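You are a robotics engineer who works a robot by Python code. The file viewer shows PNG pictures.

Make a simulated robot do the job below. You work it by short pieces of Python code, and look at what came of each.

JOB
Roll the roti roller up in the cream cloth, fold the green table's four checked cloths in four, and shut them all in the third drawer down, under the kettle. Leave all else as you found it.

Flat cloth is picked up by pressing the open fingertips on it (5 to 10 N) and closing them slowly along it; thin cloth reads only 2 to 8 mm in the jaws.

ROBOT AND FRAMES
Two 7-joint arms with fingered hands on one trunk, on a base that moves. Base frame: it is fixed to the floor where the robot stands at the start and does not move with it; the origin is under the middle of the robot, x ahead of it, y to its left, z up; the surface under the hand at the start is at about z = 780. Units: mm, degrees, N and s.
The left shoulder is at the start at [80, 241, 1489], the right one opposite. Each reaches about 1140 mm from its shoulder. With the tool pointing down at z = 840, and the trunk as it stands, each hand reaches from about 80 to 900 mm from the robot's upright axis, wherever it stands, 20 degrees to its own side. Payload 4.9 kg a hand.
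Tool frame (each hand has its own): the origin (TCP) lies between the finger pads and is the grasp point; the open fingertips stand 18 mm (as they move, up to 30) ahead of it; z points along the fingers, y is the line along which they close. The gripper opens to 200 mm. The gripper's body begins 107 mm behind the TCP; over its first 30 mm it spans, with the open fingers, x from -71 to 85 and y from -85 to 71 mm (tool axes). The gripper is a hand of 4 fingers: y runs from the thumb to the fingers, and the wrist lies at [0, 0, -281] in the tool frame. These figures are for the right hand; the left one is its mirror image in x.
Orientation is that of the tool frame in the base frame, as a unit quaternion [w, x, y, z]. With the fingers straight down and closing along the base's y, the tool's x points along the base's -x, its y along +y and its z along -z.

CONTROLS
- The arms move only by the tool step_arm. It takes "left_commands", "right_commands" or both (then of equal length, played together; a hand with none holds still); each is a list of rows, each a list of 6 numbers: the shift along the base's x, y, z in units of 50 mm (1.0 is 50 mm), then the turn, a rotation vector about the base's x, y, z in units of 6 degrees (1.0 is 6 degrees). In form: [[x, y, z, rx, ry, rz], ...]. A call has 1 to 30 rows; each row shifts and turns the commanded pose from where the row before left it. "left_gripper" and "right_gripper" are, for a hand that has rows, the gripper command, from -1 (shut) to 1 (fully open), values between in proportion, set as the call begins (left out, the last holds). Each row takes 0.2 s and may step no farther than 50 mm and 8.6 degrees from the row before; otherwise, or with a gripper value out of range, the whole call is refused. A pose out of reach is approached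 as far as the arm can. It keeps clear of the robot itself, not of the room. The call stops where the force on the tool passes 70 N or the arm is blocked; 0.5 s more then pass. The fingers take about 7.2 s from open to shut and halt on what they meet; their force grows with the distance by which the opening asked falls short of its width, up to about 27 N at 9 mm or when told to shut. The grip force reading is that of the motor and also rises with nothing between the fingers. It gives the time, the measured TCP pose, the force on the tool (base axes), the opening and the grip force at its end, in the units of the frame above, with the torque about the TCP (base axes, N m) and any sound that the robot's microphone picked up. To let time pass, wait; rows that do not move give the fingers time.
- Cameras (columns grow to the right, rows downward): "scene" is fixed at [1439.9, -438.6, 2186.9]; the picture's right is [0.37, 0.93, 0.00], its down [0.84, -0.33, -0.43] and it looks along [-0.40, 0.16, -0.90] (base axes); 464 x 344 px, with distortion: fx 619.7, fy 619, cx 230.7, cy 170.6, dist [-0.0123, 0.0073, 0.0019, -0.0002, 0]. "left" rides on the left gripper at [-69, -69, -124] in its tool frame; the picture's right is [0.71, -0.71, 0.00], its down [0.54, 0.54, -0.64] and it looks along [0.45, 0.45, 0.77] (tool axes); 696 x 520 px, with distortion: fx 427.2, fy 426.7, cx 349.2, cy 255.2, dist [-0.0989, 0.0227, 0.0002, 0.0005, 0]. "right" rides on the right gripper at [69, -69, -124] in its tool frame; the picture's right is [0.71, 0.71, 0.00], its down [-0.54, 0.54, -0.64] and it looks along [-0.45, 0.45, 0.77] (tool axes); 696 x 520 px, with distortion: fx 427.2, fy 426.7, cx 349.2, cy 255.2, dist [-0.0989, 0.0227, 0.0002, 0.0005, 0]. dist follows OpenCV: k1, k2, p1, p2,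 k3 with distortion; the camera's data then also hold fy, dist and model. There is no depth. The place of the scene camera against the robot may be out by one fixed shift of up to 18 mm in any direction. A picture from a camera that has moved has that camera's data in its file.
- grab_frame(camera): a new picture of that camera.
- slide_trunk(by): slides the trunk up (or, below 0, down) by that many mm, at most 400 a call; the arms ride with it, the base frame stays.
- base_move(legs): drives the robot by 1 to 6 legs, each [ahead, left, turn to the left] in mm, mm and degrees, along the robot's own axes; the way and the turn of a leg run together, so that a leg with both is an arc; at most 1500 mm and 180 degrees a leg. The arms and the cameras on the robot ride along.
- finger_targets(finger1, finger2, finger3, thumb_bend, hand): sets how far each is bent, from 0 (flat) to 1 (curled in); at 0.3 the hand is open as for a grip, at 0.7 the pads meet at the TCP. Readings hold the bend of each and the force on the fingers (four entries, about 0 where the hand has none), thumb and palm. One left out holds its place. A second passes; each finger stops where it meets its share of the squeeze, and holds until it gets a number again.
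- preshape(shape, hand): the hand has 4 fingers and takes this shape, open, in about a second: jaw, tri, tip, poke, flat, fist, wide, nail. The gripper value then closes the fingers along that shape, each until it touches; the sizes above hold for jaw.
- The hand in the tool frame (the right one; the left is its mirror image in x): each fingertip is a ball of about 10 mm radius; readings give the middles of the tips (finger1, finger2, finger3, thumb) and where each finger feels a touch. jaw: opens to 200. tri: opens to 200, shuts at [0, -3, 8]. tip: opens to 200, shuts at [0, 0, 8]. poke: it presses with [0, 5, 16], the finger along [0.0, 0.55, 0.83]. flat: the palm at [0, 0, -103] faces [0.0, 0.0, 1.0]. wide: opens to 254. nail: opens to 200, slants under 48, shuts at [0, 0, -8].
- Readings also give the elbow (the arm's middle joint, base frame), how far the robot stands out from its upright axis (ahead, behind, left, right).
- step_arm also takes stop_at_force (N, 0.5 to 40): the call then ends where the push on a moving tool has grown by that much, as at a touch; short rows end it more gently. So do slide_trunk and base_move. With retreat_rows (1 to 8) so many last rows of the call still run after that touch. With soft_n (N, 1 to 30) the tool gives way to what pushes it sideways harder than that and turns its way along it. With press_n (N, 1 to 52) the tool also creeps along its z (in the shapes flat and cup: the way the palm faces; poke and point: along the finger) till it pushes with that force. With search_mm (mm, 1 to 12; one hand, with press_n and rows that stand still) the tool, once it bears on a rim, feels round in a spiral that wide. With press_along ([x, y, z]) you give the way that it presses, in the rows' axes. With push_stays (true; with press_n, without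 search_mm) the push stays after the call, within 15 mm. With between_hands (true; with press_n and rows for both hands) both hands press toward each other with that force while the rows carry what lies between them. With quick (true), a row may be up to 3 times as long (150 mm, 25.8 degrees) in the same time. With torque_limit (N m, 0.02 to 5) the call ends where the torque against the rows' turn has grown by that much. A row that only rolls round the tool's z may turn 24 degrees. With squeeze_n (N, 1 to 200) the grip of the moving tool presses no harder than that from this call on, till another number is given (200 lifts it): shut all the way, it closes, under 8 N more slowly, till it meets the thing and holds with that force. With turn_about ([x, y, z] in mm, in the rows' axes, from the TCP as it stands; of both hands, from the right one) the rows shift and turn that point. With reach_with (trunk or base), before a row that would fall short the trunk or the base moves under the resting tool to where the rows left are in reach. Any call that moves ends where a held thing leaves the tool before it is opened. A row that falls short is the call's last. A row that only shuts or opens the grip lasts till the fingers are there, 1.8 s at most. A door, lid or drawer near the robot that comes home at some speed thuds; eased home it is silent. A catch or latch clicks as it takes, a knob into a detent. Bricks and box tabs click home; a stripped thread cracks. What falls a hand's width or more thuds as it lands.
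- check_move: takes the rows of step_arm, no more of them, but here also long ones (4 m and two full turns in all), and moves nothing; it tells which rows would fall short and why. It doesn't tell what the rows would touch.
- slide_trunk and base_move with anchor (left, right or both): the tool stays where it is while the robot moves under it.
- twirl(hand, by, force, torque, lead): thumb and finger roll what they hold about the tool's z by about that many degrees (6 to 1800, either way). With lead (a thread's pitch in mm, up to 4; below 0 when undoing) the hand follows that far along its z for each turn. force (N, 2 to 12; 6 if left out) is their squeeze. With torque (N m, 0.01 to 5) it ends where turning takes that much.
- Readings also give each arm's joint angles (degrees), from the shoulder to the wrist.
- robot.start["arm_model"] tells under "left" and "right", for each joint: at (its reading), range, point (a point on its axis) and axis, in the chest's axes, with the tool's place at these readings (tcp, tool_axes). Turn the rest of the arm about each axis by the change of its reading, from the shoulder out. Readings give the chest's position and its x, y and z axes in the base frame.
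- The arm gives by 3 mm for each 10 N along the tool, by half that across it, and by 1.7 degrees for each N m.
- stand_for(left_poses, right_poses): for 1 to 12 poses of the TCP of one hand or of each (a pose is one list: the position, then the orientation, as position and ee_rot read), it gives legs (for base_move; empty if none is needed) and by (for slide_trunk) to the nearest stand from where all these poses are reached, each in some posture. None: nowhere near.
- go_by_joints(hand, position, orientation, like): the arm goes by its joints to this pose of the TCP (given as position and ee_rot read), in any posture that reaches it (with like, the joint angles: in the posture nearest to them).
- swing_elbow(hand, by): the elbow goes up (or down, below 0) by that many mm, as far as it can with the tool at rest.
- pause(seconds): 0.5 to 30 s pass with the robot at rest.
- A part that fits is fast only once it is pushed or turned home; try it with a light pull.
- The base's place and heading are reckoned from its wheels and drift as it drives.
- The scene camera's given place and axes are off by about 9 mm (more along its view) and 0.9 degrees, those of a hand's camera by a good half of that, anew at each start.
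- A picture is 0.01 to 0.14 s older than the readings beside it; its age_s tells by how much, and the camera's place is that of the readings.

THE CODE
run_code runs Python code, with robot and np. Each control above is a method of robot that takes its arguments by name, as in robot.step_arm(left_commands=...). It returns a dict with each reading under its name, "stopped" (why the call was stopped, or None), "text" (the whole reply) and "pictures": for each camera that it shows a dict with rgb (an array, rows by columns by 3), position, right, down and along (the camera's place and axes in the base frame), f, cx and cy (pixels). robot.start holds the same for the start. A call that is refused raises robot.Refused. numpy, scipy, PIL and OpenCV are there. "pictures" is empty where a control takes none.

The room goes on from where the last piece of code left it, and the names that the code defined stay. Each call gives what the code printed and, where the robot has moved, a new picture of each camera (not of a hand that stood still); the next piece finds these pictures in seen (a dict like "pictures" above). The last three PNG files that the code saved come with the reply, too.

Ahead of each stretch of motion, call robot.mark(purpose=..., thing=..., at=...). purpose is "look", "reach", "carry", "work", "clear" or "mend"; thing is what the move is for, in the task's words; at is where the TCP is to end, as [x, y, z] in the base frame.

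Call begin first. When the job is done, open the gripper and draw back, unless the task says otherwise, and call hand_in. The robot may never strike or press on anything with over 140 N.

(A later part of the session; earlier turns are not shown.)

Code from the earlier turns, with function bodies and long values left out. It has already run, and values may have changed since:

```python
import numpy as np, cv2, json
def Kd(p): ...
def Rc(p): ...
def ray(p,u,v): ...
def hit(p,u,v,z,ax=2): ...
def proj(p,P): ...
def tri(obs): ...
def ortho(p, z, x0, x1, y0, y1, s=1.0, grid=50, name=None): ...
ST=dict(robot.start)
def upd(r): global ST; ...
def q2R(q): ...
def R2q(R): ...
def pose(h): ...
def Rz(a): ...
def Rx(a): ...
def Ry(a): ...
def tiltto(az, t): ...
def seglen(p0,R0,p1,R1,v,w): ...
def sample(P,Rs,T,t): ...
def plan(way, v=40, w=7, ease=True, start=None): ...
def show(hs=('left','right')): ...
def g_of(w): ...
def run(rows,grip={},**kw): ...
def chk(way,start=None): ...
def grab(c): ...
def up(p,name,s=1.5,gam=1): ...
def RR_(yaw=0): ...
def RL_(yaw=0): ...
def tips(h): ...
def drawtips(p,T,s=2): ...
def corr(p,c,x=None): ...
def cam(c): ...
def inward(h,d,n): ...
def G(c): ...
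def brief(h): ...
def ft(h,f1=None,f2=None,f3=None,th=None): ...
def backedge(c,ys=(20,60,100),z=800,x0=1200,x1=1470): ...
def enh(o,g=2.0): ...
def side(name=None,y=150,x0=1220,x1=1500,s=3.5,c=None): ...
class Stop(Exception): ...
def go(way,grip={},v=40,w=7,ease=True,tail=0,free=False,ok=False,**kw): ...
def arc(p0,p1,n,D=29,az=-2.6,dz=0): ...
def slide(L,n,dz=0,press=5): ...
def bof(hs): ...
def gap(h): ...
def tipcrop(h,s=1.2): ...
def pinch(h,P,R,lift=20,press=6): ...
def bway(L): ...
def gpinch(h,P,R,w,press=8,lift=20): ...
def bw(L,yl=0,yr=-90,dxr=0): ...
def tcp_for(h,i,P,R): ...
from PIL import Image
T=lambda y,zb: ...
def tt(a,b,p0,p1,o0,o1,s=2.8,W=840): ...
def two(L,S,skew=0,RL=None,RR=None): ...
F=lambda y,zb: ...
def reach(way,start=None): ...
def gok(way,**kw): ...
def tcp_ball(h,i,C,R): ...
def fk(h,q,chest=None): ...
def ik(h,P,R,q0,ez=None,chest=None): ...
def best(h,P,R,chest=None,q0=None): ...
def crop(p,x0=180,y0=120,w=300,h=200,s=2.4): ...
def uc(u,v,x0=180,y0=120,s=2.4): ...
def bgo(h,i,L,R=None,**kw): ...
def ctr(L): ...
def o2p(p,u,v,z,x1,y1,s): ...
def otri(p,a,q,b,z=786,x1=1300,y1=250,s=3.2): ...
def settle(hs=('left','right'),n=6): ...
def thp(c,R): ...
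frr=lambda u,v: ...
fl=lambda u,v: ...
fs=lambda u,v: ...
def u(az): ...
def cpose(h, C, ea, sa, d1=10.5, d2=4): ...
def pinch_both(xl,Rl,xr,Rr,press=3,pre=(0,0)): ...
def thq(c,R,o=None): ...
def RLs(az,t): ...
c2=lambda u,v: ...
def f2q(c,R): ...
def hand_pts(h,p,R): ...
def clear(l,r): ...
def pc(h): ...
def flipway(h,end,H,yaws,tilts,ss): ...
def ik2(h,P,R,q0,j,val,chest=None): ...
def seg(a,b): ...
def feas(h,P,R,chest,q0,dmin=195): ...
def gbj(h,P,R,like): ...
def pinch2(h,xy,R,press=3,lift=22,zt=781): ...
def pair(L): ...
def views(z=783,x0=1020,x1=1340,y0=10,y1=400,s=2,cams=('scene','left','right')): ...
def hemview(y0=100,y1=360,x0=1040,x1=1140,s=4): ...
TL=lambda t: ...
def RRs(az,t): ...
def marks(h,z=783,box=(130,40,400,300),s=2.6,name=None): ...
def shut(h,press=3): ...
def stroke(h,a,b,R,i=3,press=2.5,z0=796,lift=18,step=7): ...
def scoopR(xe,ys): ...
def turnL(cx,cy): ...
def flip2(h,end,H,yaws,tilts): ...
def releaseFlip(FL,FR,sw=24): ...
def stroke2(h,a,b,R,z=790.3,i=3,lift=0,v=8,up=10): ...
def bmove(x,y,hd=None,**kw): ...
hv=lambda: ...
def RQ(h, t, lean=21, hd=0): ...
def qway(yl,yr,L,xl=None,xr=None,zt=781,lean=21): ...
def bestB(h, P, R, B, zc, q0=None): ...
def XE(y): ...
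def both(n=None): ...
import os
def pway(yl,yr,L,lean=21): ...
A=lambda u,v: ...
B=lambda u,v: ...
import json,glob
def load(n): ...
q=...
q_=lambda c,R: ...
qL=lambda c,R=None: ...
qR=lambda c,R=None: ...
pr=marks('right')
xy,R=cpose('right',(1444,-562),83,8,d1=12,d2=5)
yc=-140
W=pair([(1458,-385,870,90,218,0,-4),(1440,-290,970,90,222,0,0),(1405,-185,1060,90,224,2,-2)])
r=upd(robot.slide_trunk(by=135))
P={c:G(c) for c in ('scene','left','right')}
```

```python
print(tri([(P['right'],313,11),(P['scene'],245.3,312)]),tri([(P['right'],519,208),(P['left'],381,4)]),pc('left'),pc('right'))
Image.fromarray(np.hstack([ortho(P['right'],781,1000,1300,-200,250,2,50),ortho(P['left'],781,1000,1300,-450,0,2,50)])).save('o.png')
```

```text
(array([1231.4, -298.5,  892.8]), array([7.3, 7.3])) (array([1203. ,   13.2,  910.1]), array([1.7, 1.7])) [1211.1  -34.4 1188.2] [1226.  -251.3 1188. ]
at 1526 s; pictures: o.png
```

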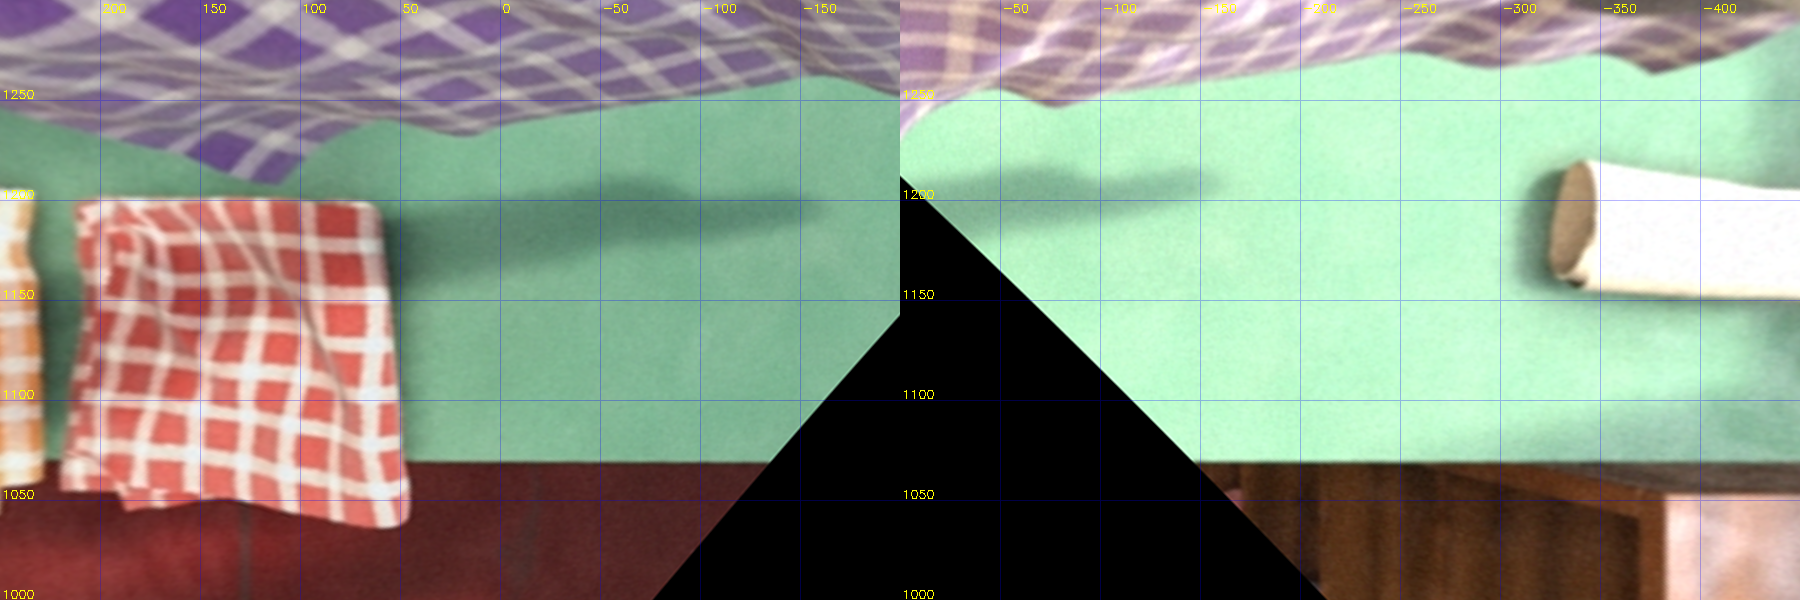

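```python
def XE(y): return 1069.
robot.mark(purpose='work',thing='purple checked cloth',at=[1300,yc+113,845])
gok(two([(1110,yc,1165),(1025,yc,1105),(1010,yc,1046)],227),v=30);print(gap('left'),gap('right'))
upd(robot.pause(seconds=.6))
gok(two([(1065,yc,1028),(1120,yc,993),(1180,yc,933),(1235,yc,874),(1268,yc,850),(1294,yc,844)],229),v=20)
print(gap('left'),gap('right'))
P=views(cams=('scene',),x0=1020,x1=1320,y0=-340,y1=60,s=2.6)
```

```text
19.32666551684485 20.173993159511085
19.32666551684485 20.173993159511085
at 1535 s; pictures: scene, right, left, s.png
```

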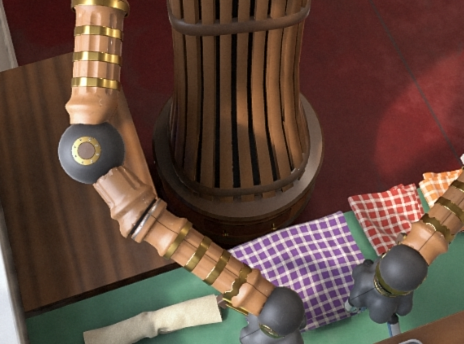

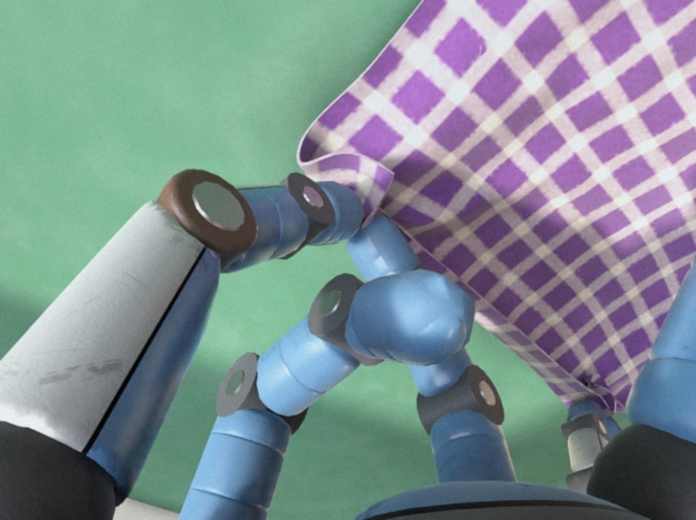

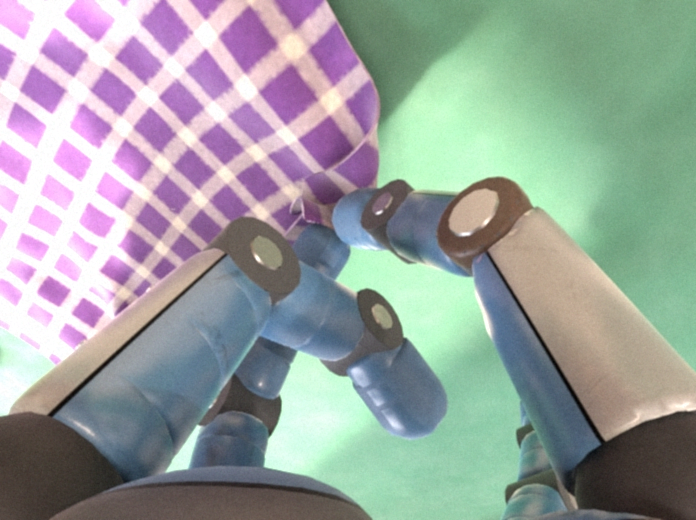

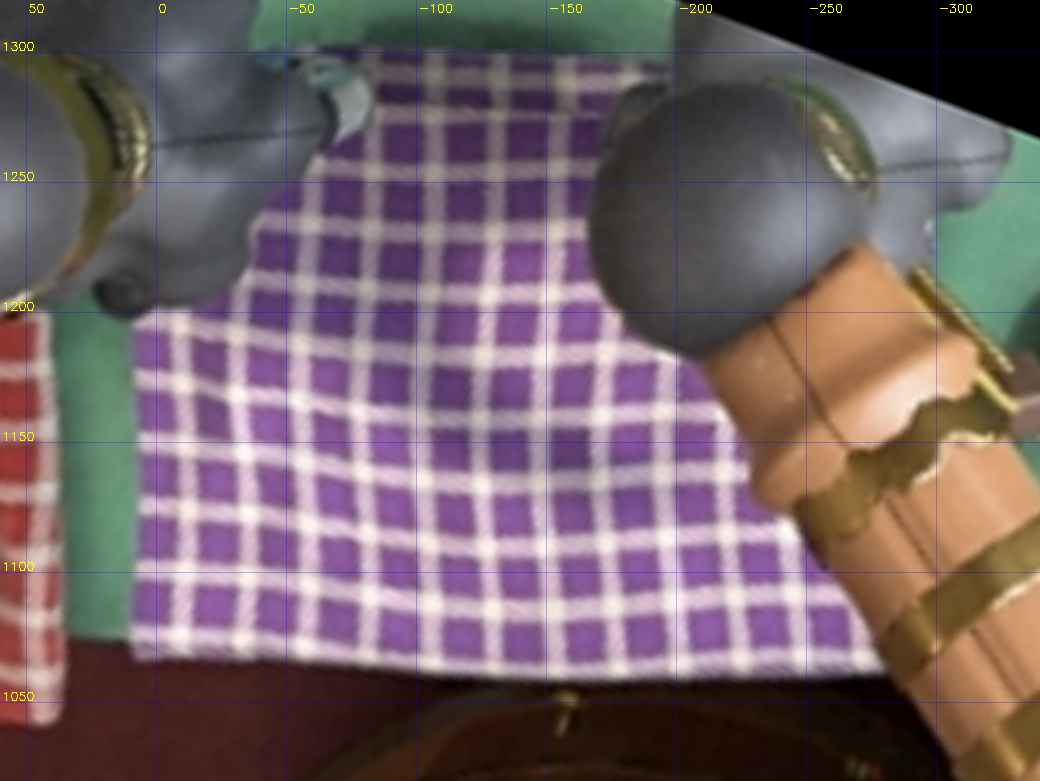

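```python
hv=lambda: ortho(G('scene'),783,1030,1130,yc-185,yc+175,4.4,25)
Image.fromarray(np.vstack([hv()])).save('s.png')
Image.fromarray(np.hstack([crop(P['left'],260,130,150,130,6),crop(P['right'],270,110,150,130,6)])).save('a.png')
q=load(sorted(glob.glob('pics/*_right.png'),key=lambda s:int(os.path.basename(s).split('_')[0]))[-4][5:-4]);Image.fromarray(crop(q,440,170,140,120,6)).save('b.png')
```

```text
Traceback (most recent call last):
  File "code423", line 3, in <module>
    Image.fromarray(np.hstack([crop(P['left'],260,130,150,130,6),crop(P['right'],270,110,150,130,6)])).save('a.png')
                                    ~^^^^^^^^
KeyError: 'left'
at 1535 s; pictures: s.png
```

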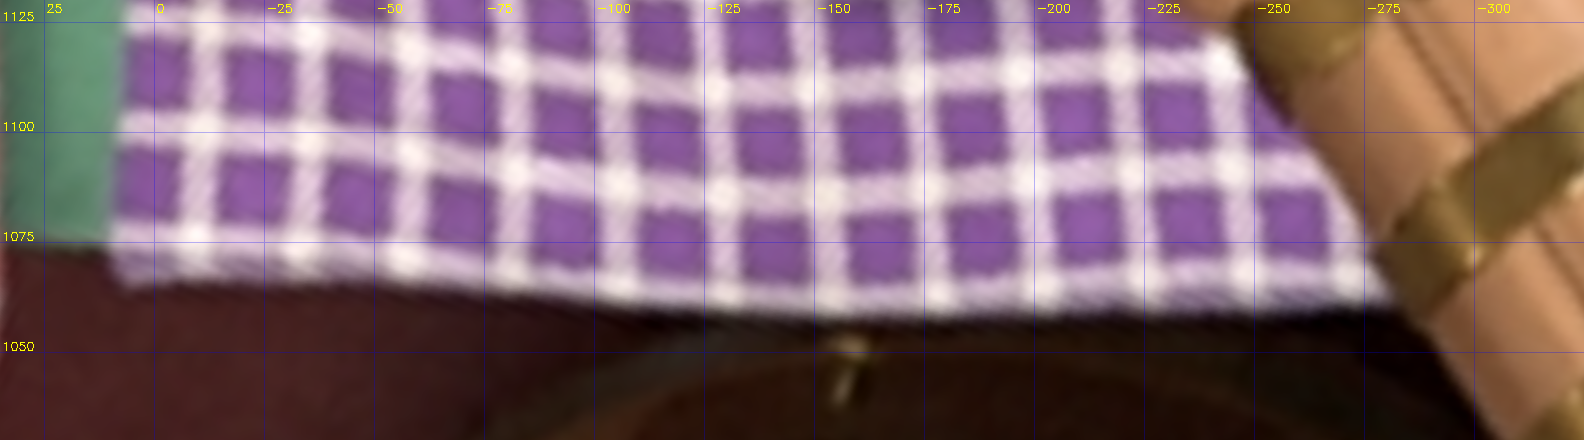

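```python
robot.mark(purpose='work',thing='purple checked cloth',at=[1068,yc+115,802])
gok(two([(1268,yc,880),(1214,yc,892),(1154,yc,870),(1112,yc,838),(1088,yc,820)],231),v=18);print(gap('left'),gap('right'))
P=views(x0=1020,x1=1260,y0=-340,y1=50,s=2.6)
```

```text
19.32666551684485 20.173993159511085
at 1539 s; pictures: scene, right, left, s.png, l.png, r.png
```

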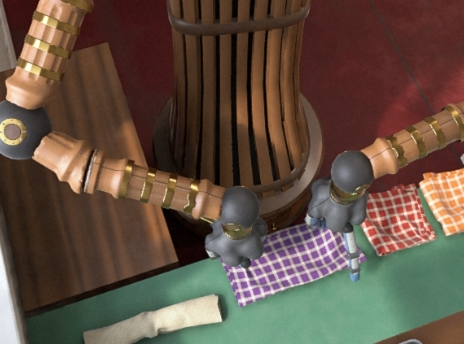

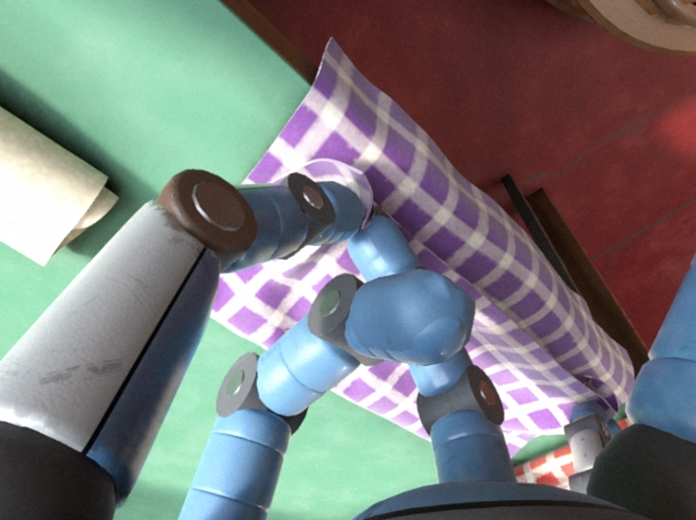

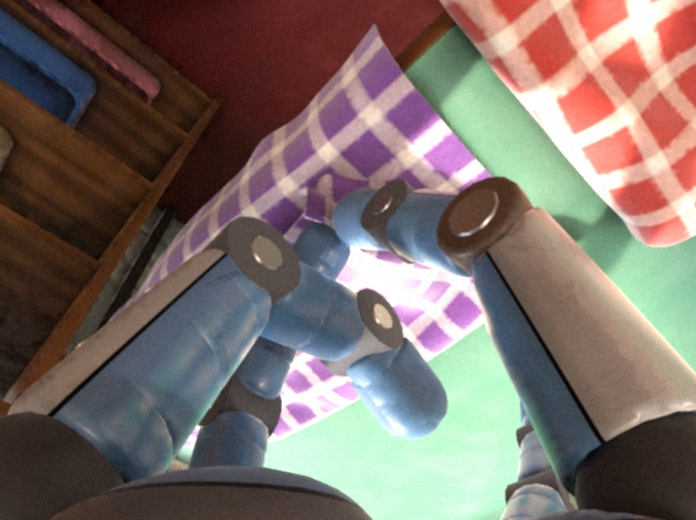

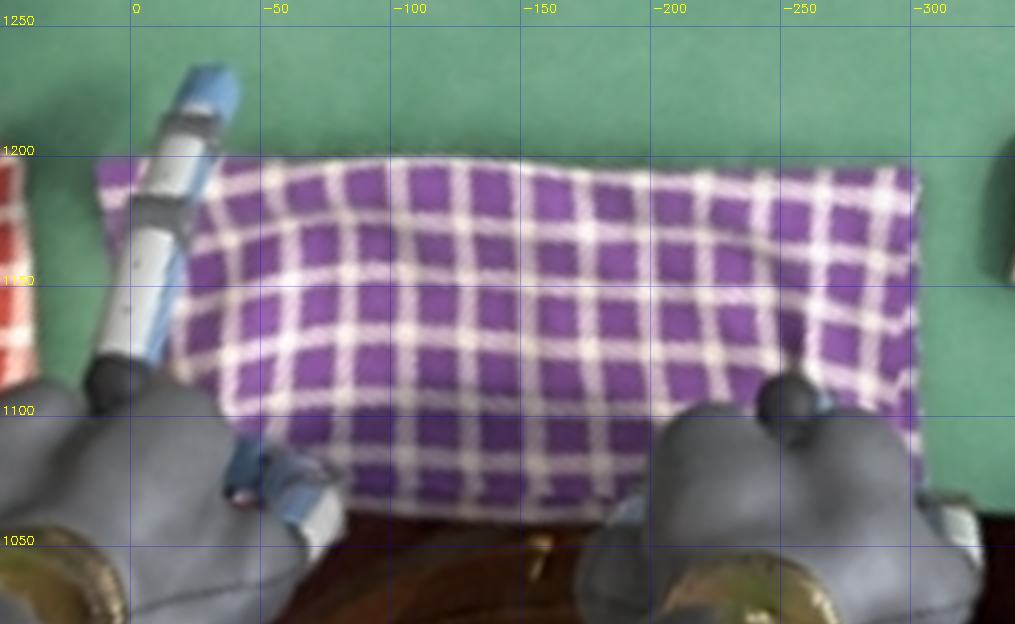

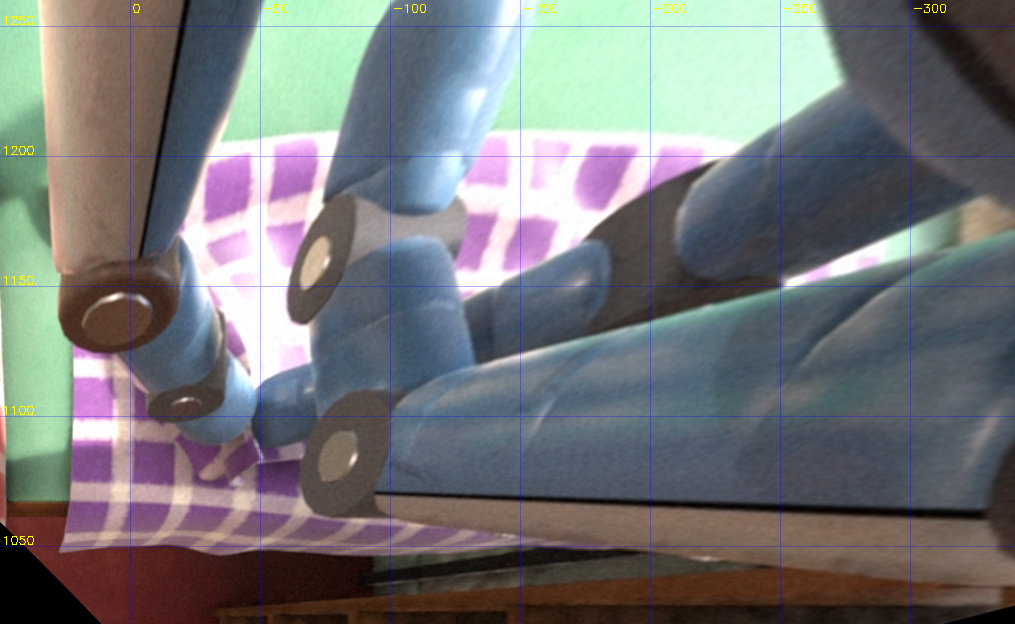

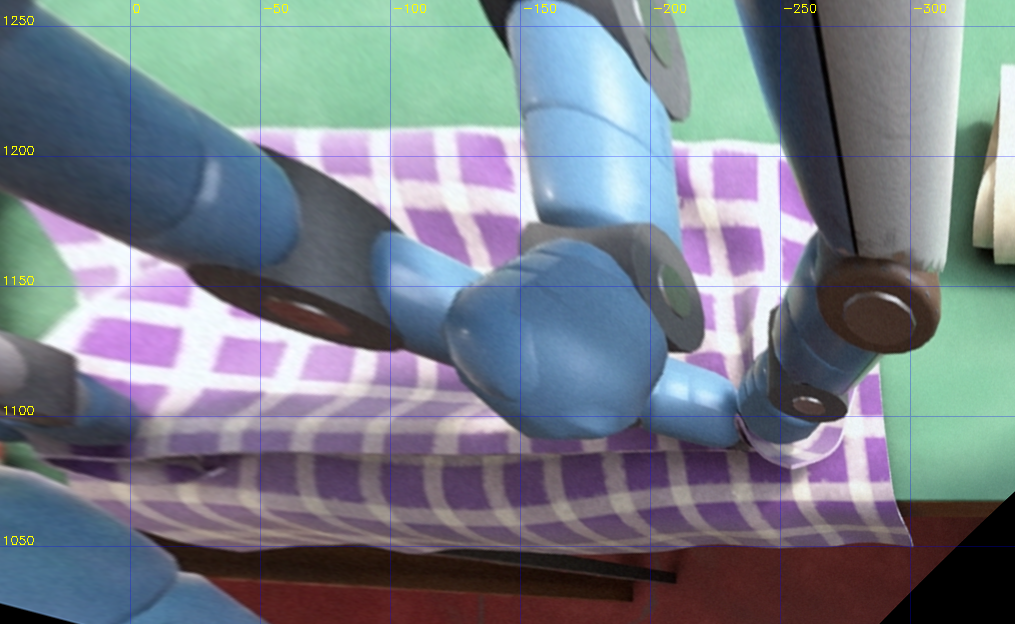

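```python
gok({'left':[((1069,-20,810),RL_(0)),((1061,-18,802),RL_(0))],'right':[((1069,-252,810),RR_(0)),((1061,-251,802),RR_(0))]},v=7)
brief('left');brief('right')
robot.mark(purpose='clear',thing='purple checked cloth',at=[1066,-18,845])
ft('left',None,.68,None,.57);ft('right',None,.68,None,.57)
gok({'left':[((1066,-18,845),RL_(0))],'right':[((1066,-251,845),RR_(0))]},v=15)
P=views(x0=1020,x1=1260,y0=-340,y1=50,s=2.6)
```

```text
left 1540.6 [1061.3, -18.1, 802.1] F [-0.1, -3.1, -1.6] w 52.9 g 0.0 b [1.0, 0.69, 0.0, 0.71] tips [[25.9, -57.2], [13.2, 6.5], [139.1, -10.5], [-6.0, 4.3]] 
right 1540.6 [1061.2, -251.3, 802.2] F [1.1, 1.0, -1.5] w 125.6 g 0.1 b [0.03, 0.69, 1.0, 0.7] tips [[140.5, -10.1], [14.6, 6.9], [25.5, -56.4], [-6.8, 5.1]] 
left 1542.0 [1061.3, -17.6, 802.4] F [0.2, -0.9, -0.9] w 66.2 g 0.0 b [1.0, 0.68, 0.0, 0.57] tips [[25.9, -57.2], [15.6, 7.9], [139.1, -10.5], [-41.6, 7.1]] 
right 1543.3 [1061.2, -251.0, 802.5] F [0.6, -0.4, -0.6] w 132.1 g 0.1 b [0.03, 0.68, 1.0, 0.57] tips [[140.5, -10.1], [13.6, 7.7], [25.5, -56.4], [-41.3, 6.6]]
at 1545 s; pictures: scene, right, left, s.png, l.png, r.png
```

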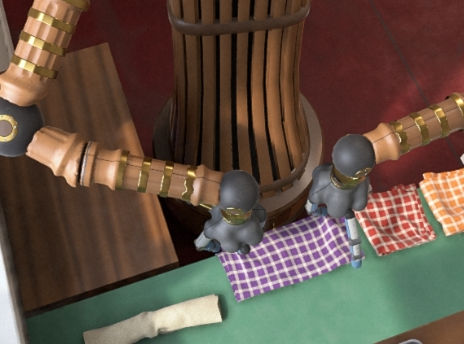

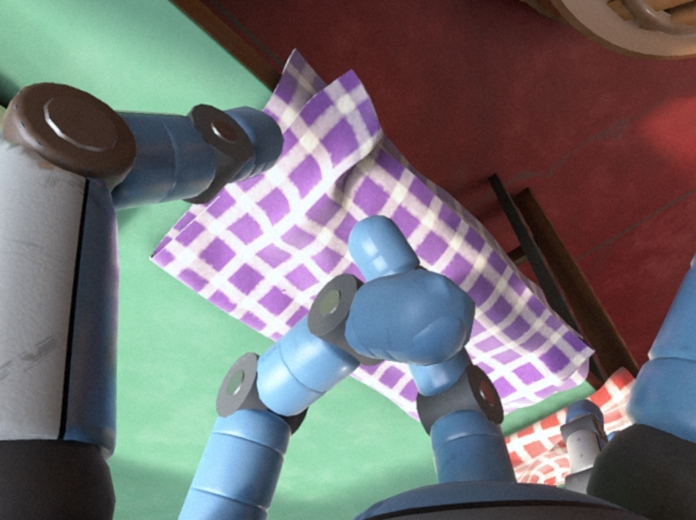

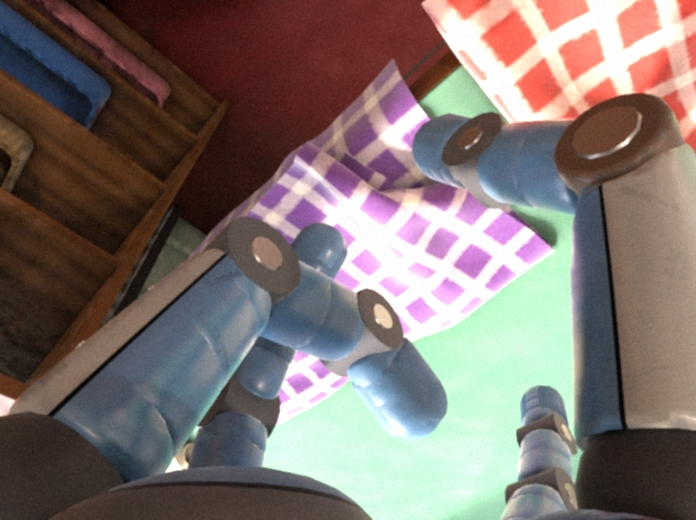

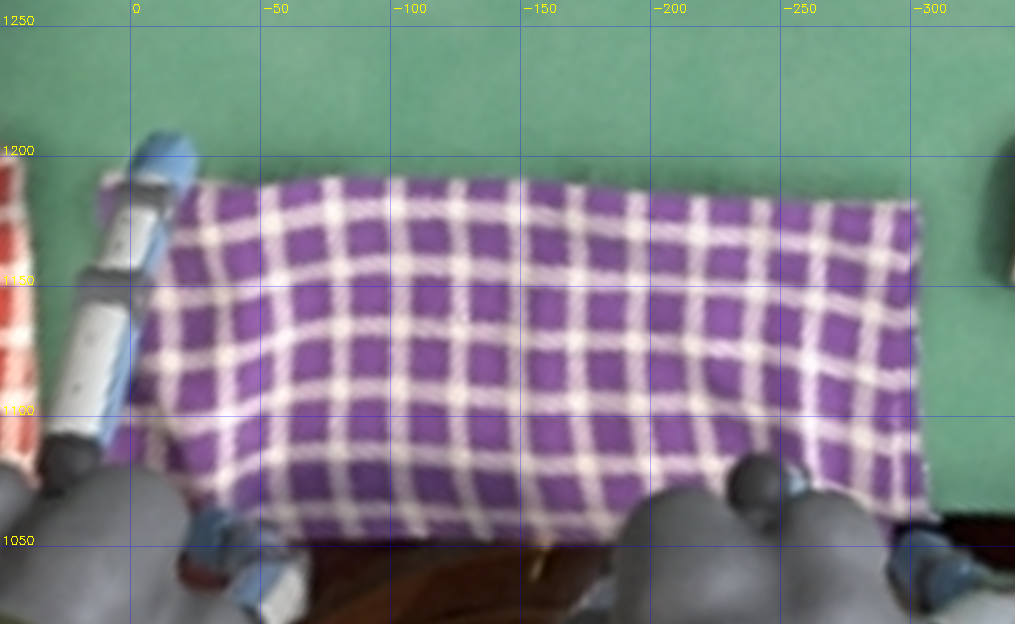

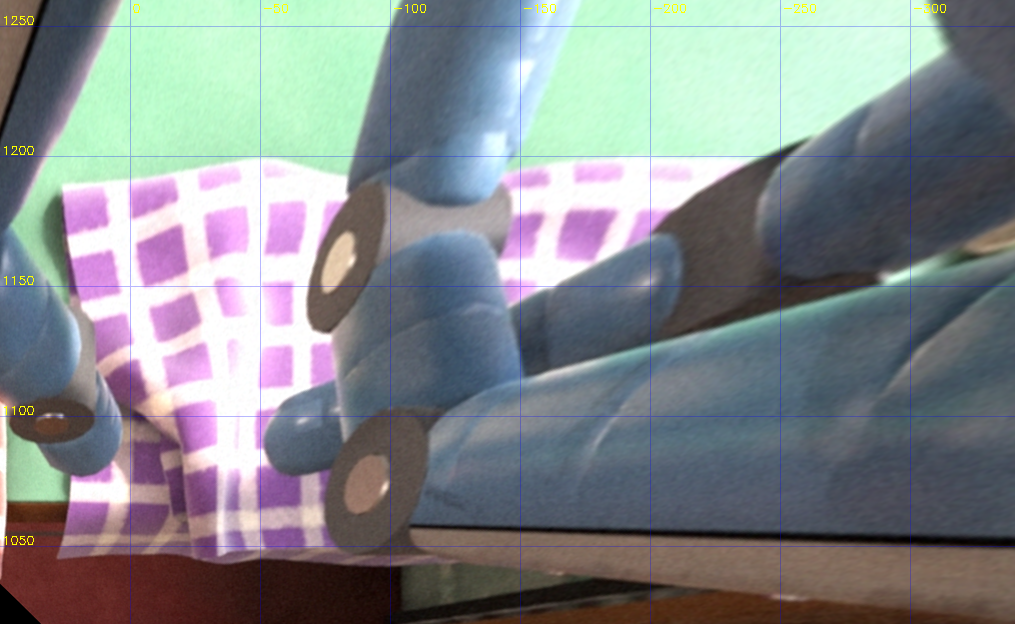

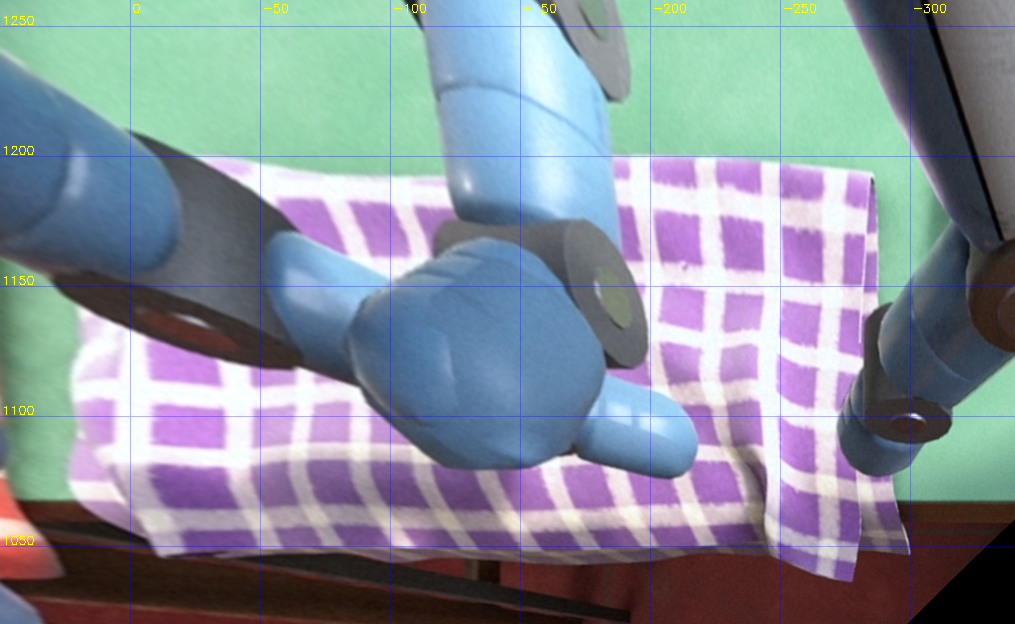

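```python
Image.fromarray(np.hstack([crop(P['left'],270,50,200,190,5),crop(P['right'],510,290,110,104,9.135)[:950]])).save('a.png')
```

```text
at 1545 s; pictures: none, as the robot has not moved
```

View a.png

```text
The path a.png is not an absolute path, it should start with `/`. Maybe you meant /a.png?
```

```python
Image.fromarray(crop(P['left'],270,50,200,190,5)).save('l.png');Image.fromarray(crop(P['right'],510,290,110,104,8)).save('r.png');print(os.getcwd())
```

```text
/workdir/runs/start0
at 1545 s; pictures: l.png, r.png
```

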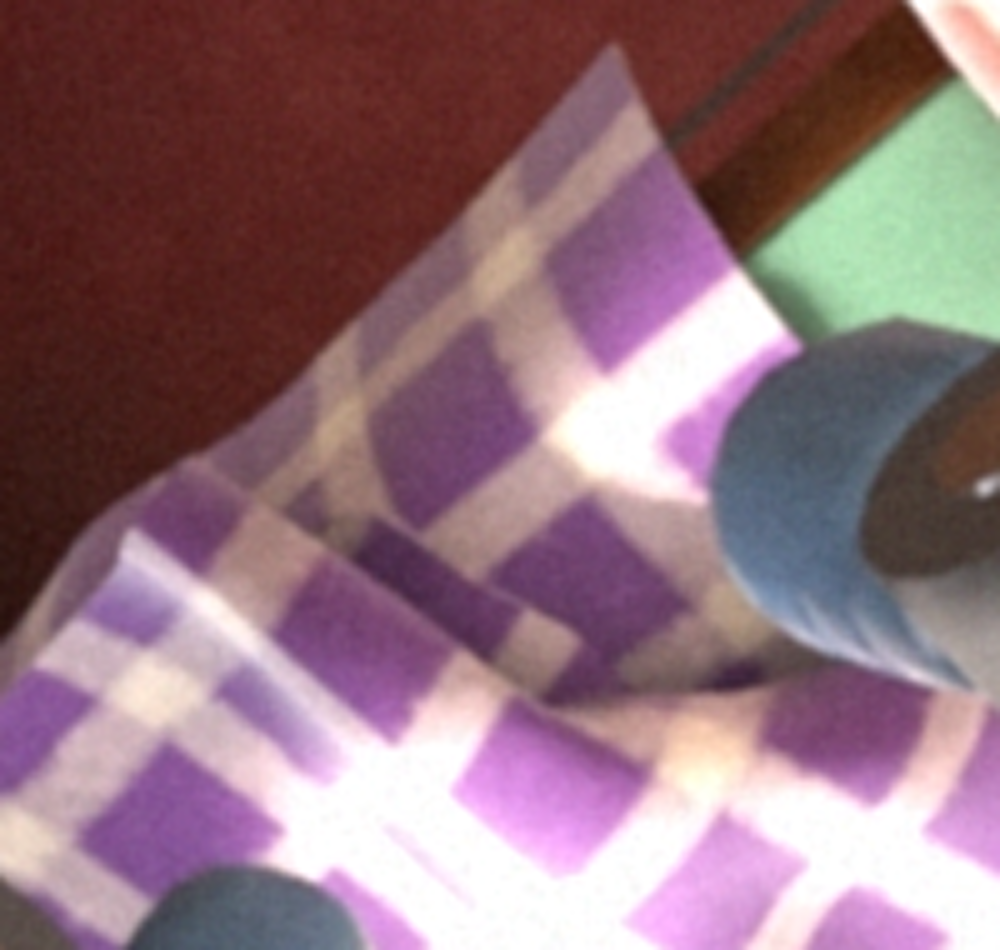

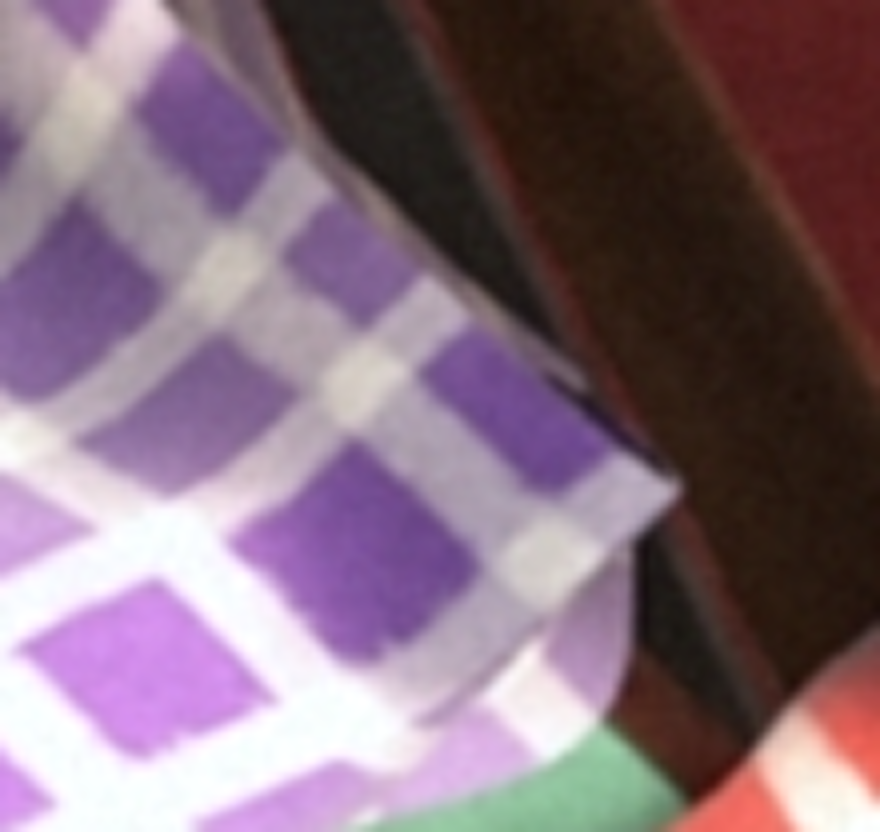

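```python
pl,pr=P['left'],P['right']
A=lambda u,v:(270+u/5-.4,50+v/5-.4);B=lambda u,v:(510+u/8-.44,290+v/8-.44)
print(tri([(pl,*A(130,532)),(pr,*B(682,490))]))
print(tri([(pl,*A(160,692)),(pr,*B(365,382))]),tri([(pl,*A(160,692)),(pr,*B(548,560))]))
print(tri([(pl,*A(20,840)),(pr,*B(230,270))]),tri([(pl,*A(20,840)),(pr,*B(365,382))]))
for n,uv in dict(foldfront=(197,457),bend=(555,707),side=(830,668),bit=(580,635),bit2=(375,520),botcorner=(615,42)).items():
    print(n,[hit(pl,*A(*uv),z).round(0)[:2].tolist() for z in (770,785,795)])
print(ST['left_joint angles'])
```

```text
(array([1043.5,  -29.2,  794.1]), array([0.2, 0.2]))
(array([1060.6,  -46.1,  781.3]), array([0.1, 0.1])) (array([1054.7,  -37.1,  799.3]), array([0.1, 0.1]))
(array([1061.8,  -70. ,  781.8]), array([0.2, 0.2])) (array([1057.5,  -62.8,  793. ]), array([0.7, 0.7]))
foldfront [[1049.0, -29.0], [1045.0, -23.0], [1043.0, -19.0]]
bend [[1096.0, -23.0], [1088.0, -18.0], [1084.0, -14.0]]
side [[1113.0, 1.0], [1104.0, 4.0], [1099.0, 7.0]]
bit [[1091.0, -15.0], [1084.0, -11.0], [1080.0, -7.0]]
bit2 [[1067.0, -21.0], [1061.0, -16.0], [1058.0, -13.0]]
botcorner [[1049.0, 27.0], [1045.0, 29.0], [1042.0, 30.0]]
[49.2, 64.3, -117.2, 116.5, 54.4, -80.0, -1.3]
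at 1545 s; pictures: none, as the robot has not moved
```

```python
robot.mark(purpose='work',thing='purple checked cloth',at=[1078,-20,808])
oL=np.array(ST['left_fingertips'][3]);oR=np.array(ST['right_fingertips'][3])
RL1=tiltto(270,20)*RL_(0);RS=tiltto(90,20)*RR_(0)
W={'left':[qL((1078,-10,815)),qL((1078,-12,792.2))],'right':[qR((1082,-266,815)),qR((1082,-268,792))]}
gok(W,v=12,w=7);brief('left');brief('right');print(tips('left')[3],tips('right')[3]);f0=np.hstack([crop(G('left'),290,30,220,200,3.6),crop(G('right'),190,30,220,200,3.6)])
W={'left':[qL((1078,17,792.2))],'right':[qR((1083,-283,792))]}
gok(W,v=7);brief('left');brief('right');print(tips('left')[3],tips('right')[3]);f1=np.hstack([crop(G('left'),290,30,220,200,3.6),crop(G('right'),190,30,220,200,3.6)])
Image.fromarray(np.vstack([f0,f1])).resize((1188,1080)).save('o.png')
```

```text
left 1546.7 [1078.2, -51.9, 816.3] F [-0.5, -1.3, 0.5] w 68.0 g 0.1 b [1.0, 0.68, 0.0, 0.56] tips [[25.9, -57.2], [15.6, 7.9], [139.1, -10.5], [-45.6, 8.1]] 
right 1546.7 [1081.5, -228.8, 815.2] F [-1.6, 0.2, 1.0] w 132.8 g 0.0 b [0.03, 0.68, 1.0, 0.56] tips [[140.5, -10.1], [13.6, 7.7], [25.5, -56.4], [-44.4, 7.7]] 
[1077.8  -11.7  793.2] [1081.9 -268.   793. ]
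left 1548.3 [1078.7, -23.2, 814.9] F [-1.3, -1.6, -1.1] w 67.7 g 0.0 b [1.0, 0.68, 0.0, 0.56] tips [[25.9, -57.2], [15.6, 7.9], [139.1, -10.5], [-43.8, 7.4]] 
right 1548.3 [1082.8, -243.8, 814.2] F [-3.0, -0.2, 0.5] w 132.1 g 0.1 b [0.03, 0.68, 1.0, 0.56] tips [[140.5, -10.1], [13.6, 7.7], [25.5, -56.4], [-43.3, 6.9]] 
[1078.5   15.4  792.9] [1082.7 -282.1  792.9]
at 1549 s; pictures: scene, right, left, o.png
```

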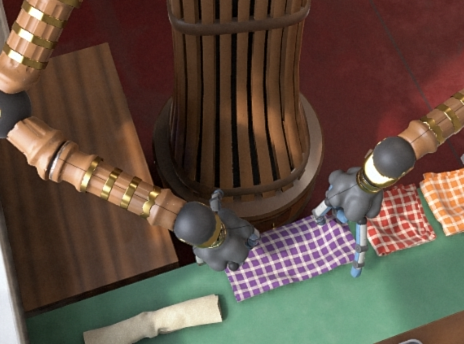

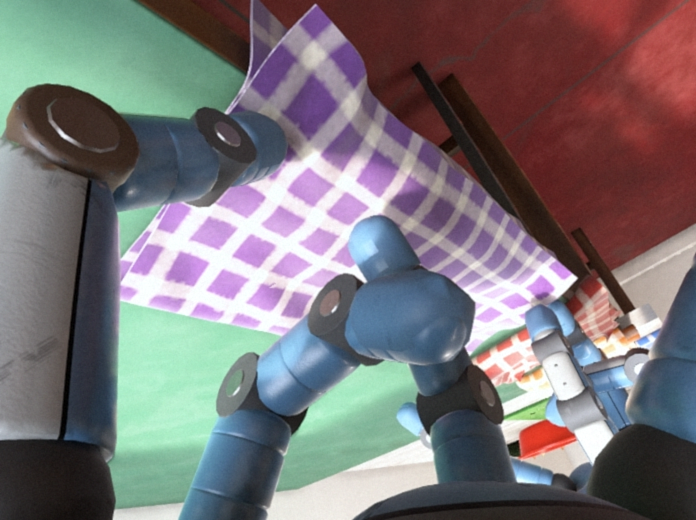

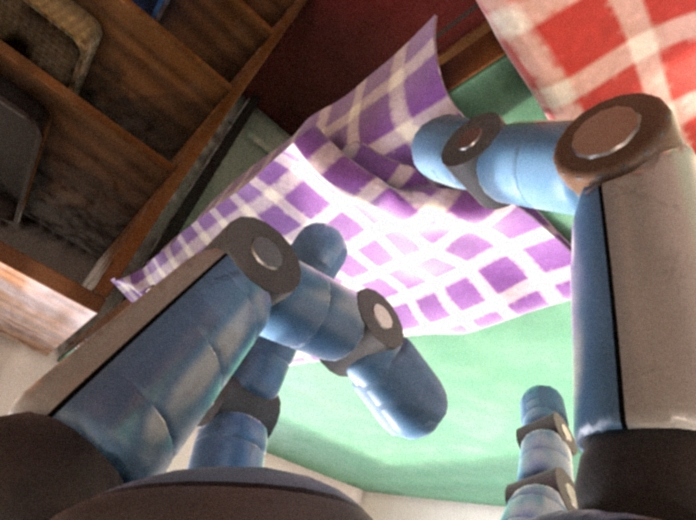

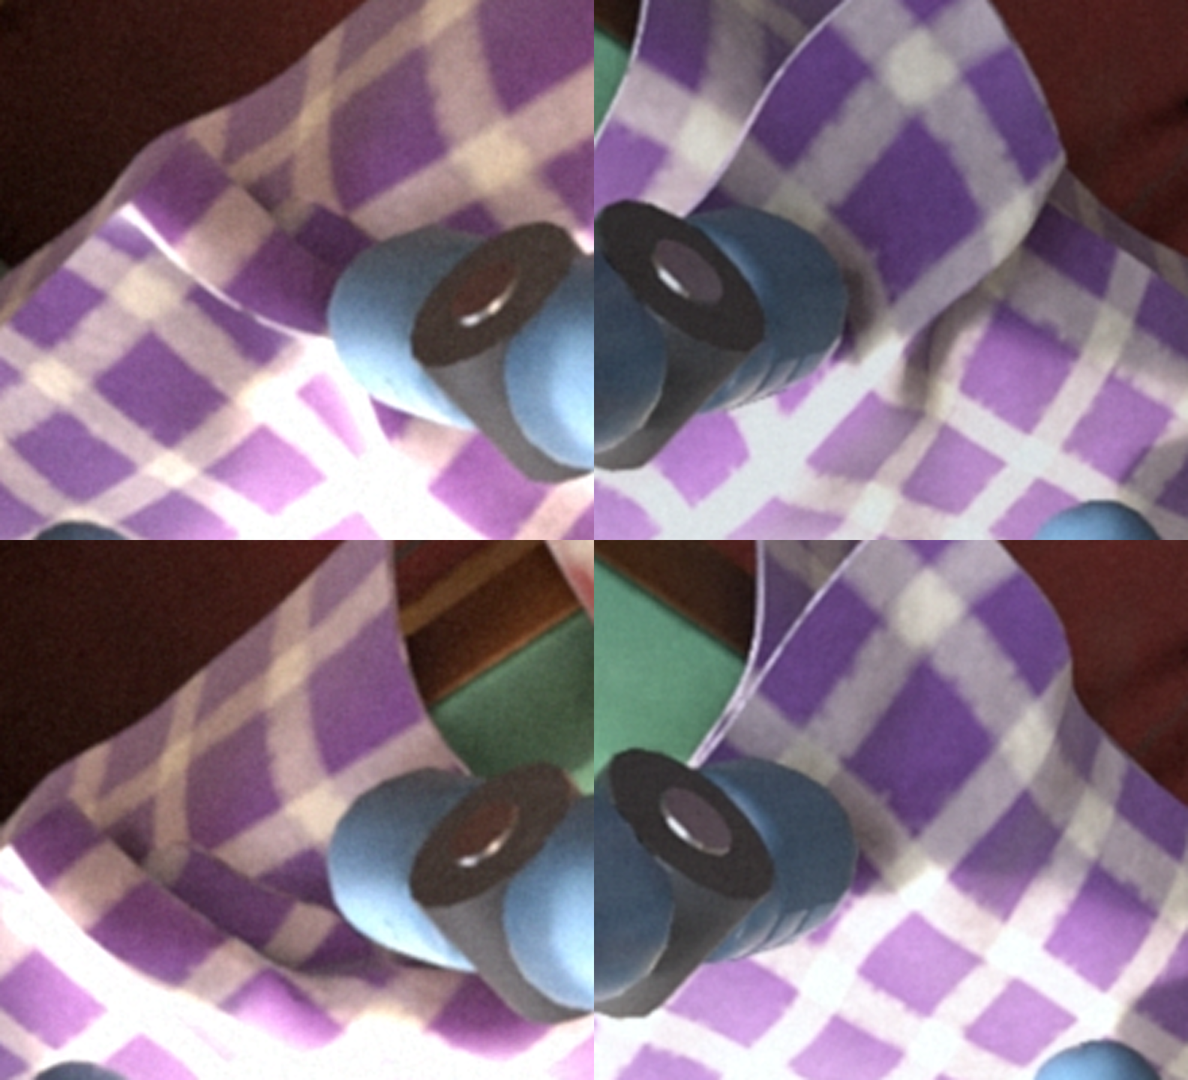

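```python
pl=G('left');Image.fromarray(ortho(pl,785,1025,1145,-60,50,8,10)).save('o.png');Image.fromarray(crop(pl,280,100,170,140,6)).save('l.png')
```

```text
at 1549 s; pictures: o.png, l.png
```

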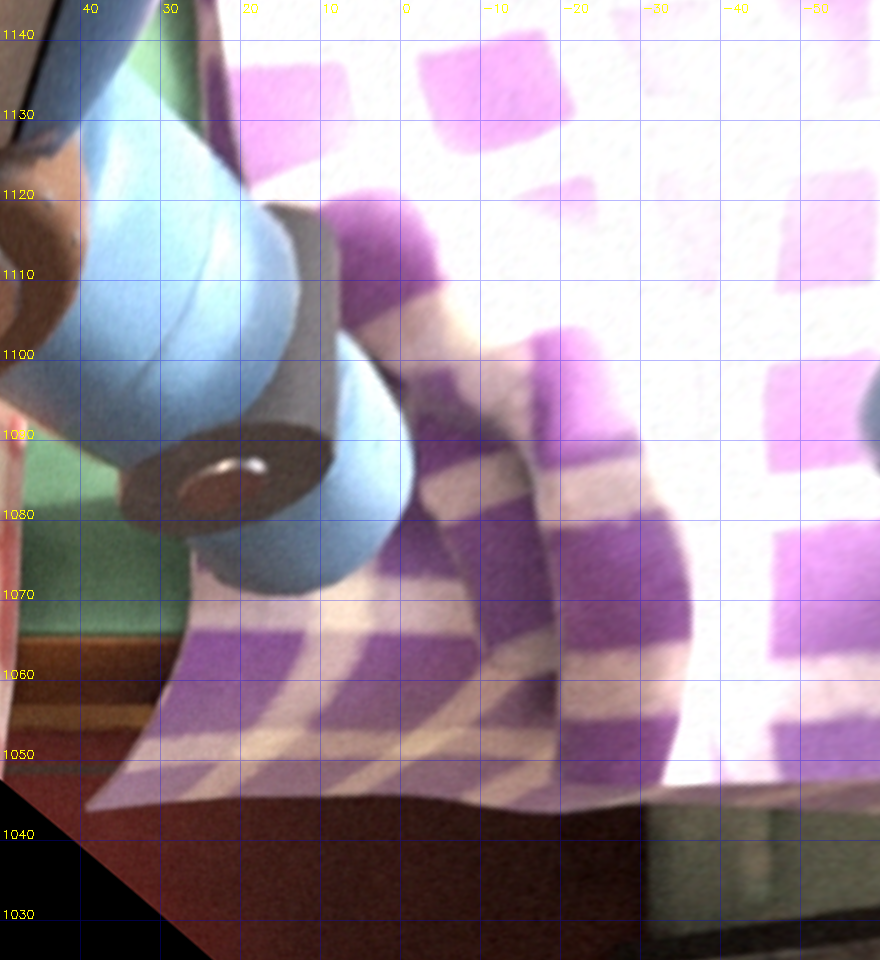

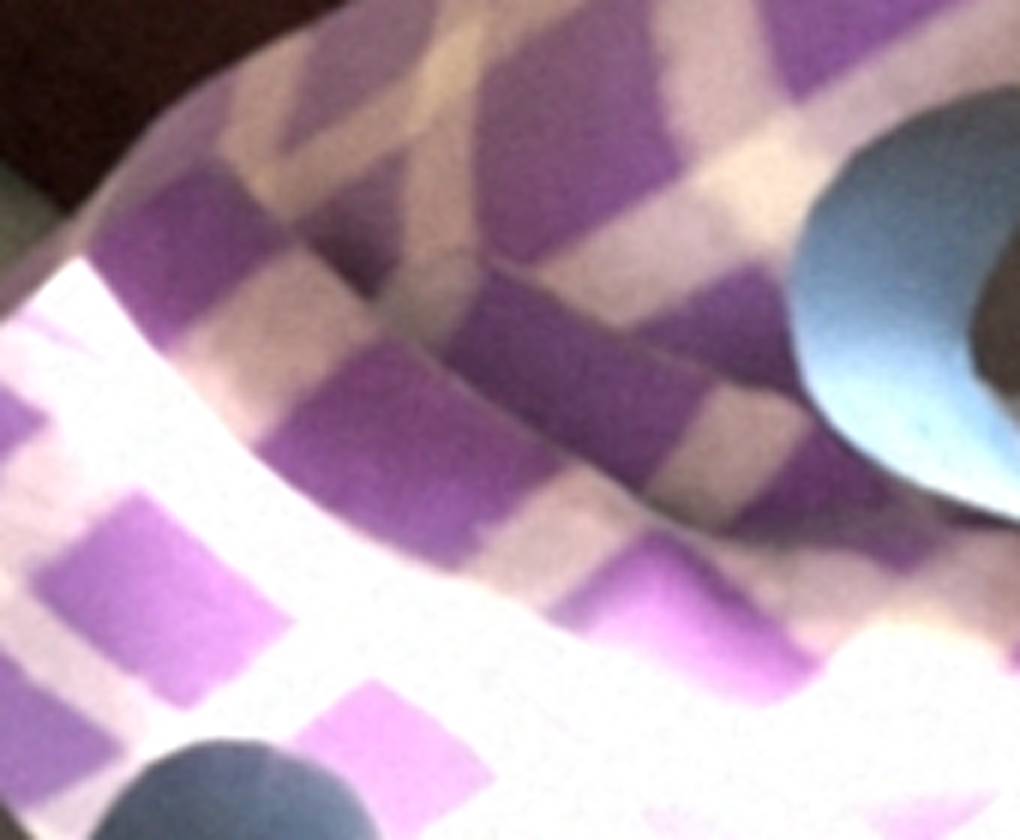

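```python
robot.mark(purpose='work',thing='purple checked cloth',at=[1078,-20,812])
oL=np.array([0,-44.5,7.6])
gok({'left':[qL((1078,14,803)),qL((1078,-8,806)),qL((1078,-13,797)),qL((1078,-13,790.6))]},v=10,w=7);brief('left');print(tips('left')[3]);f0=crop(G('left'),290,30,220,200,3.6)
gok({'left':[qL((1077,3,790.4))]},v=6);brief('left');print(tips('left')[3]);f1=crop(G('left'),290,30,220,200,3.6)
Image.fromarray(np.hstack([f0,f1])).save('o.png')
```

```text
left 1550.5 [1078.1, -51.8, 814.4] F [-1.0, 0.1, 1.3] w 67.3 g 0.1 b [1.0, 0.68, 0.0, 0.56] tips [[25.9, -57.2], [15.6, 7.9], [139.1, -10.5], [-43.8, 7.4]] 
[1077.9  -13.1  792.6]
left 1551.5 [1077.3, -38.1, 812.8] F [0.1, -2.0, 1.1] w 65.2 g 0.1 b [1.0, 0.68, 0.0, 0.56] tips [[25.9, -57.2], [15.6, 7.9], [139.1, -10.5], [-41.2, 7.6]] 
[1076.5   -2.1  791.4]
at 1552 s; pictures: scene, left, o.png
```

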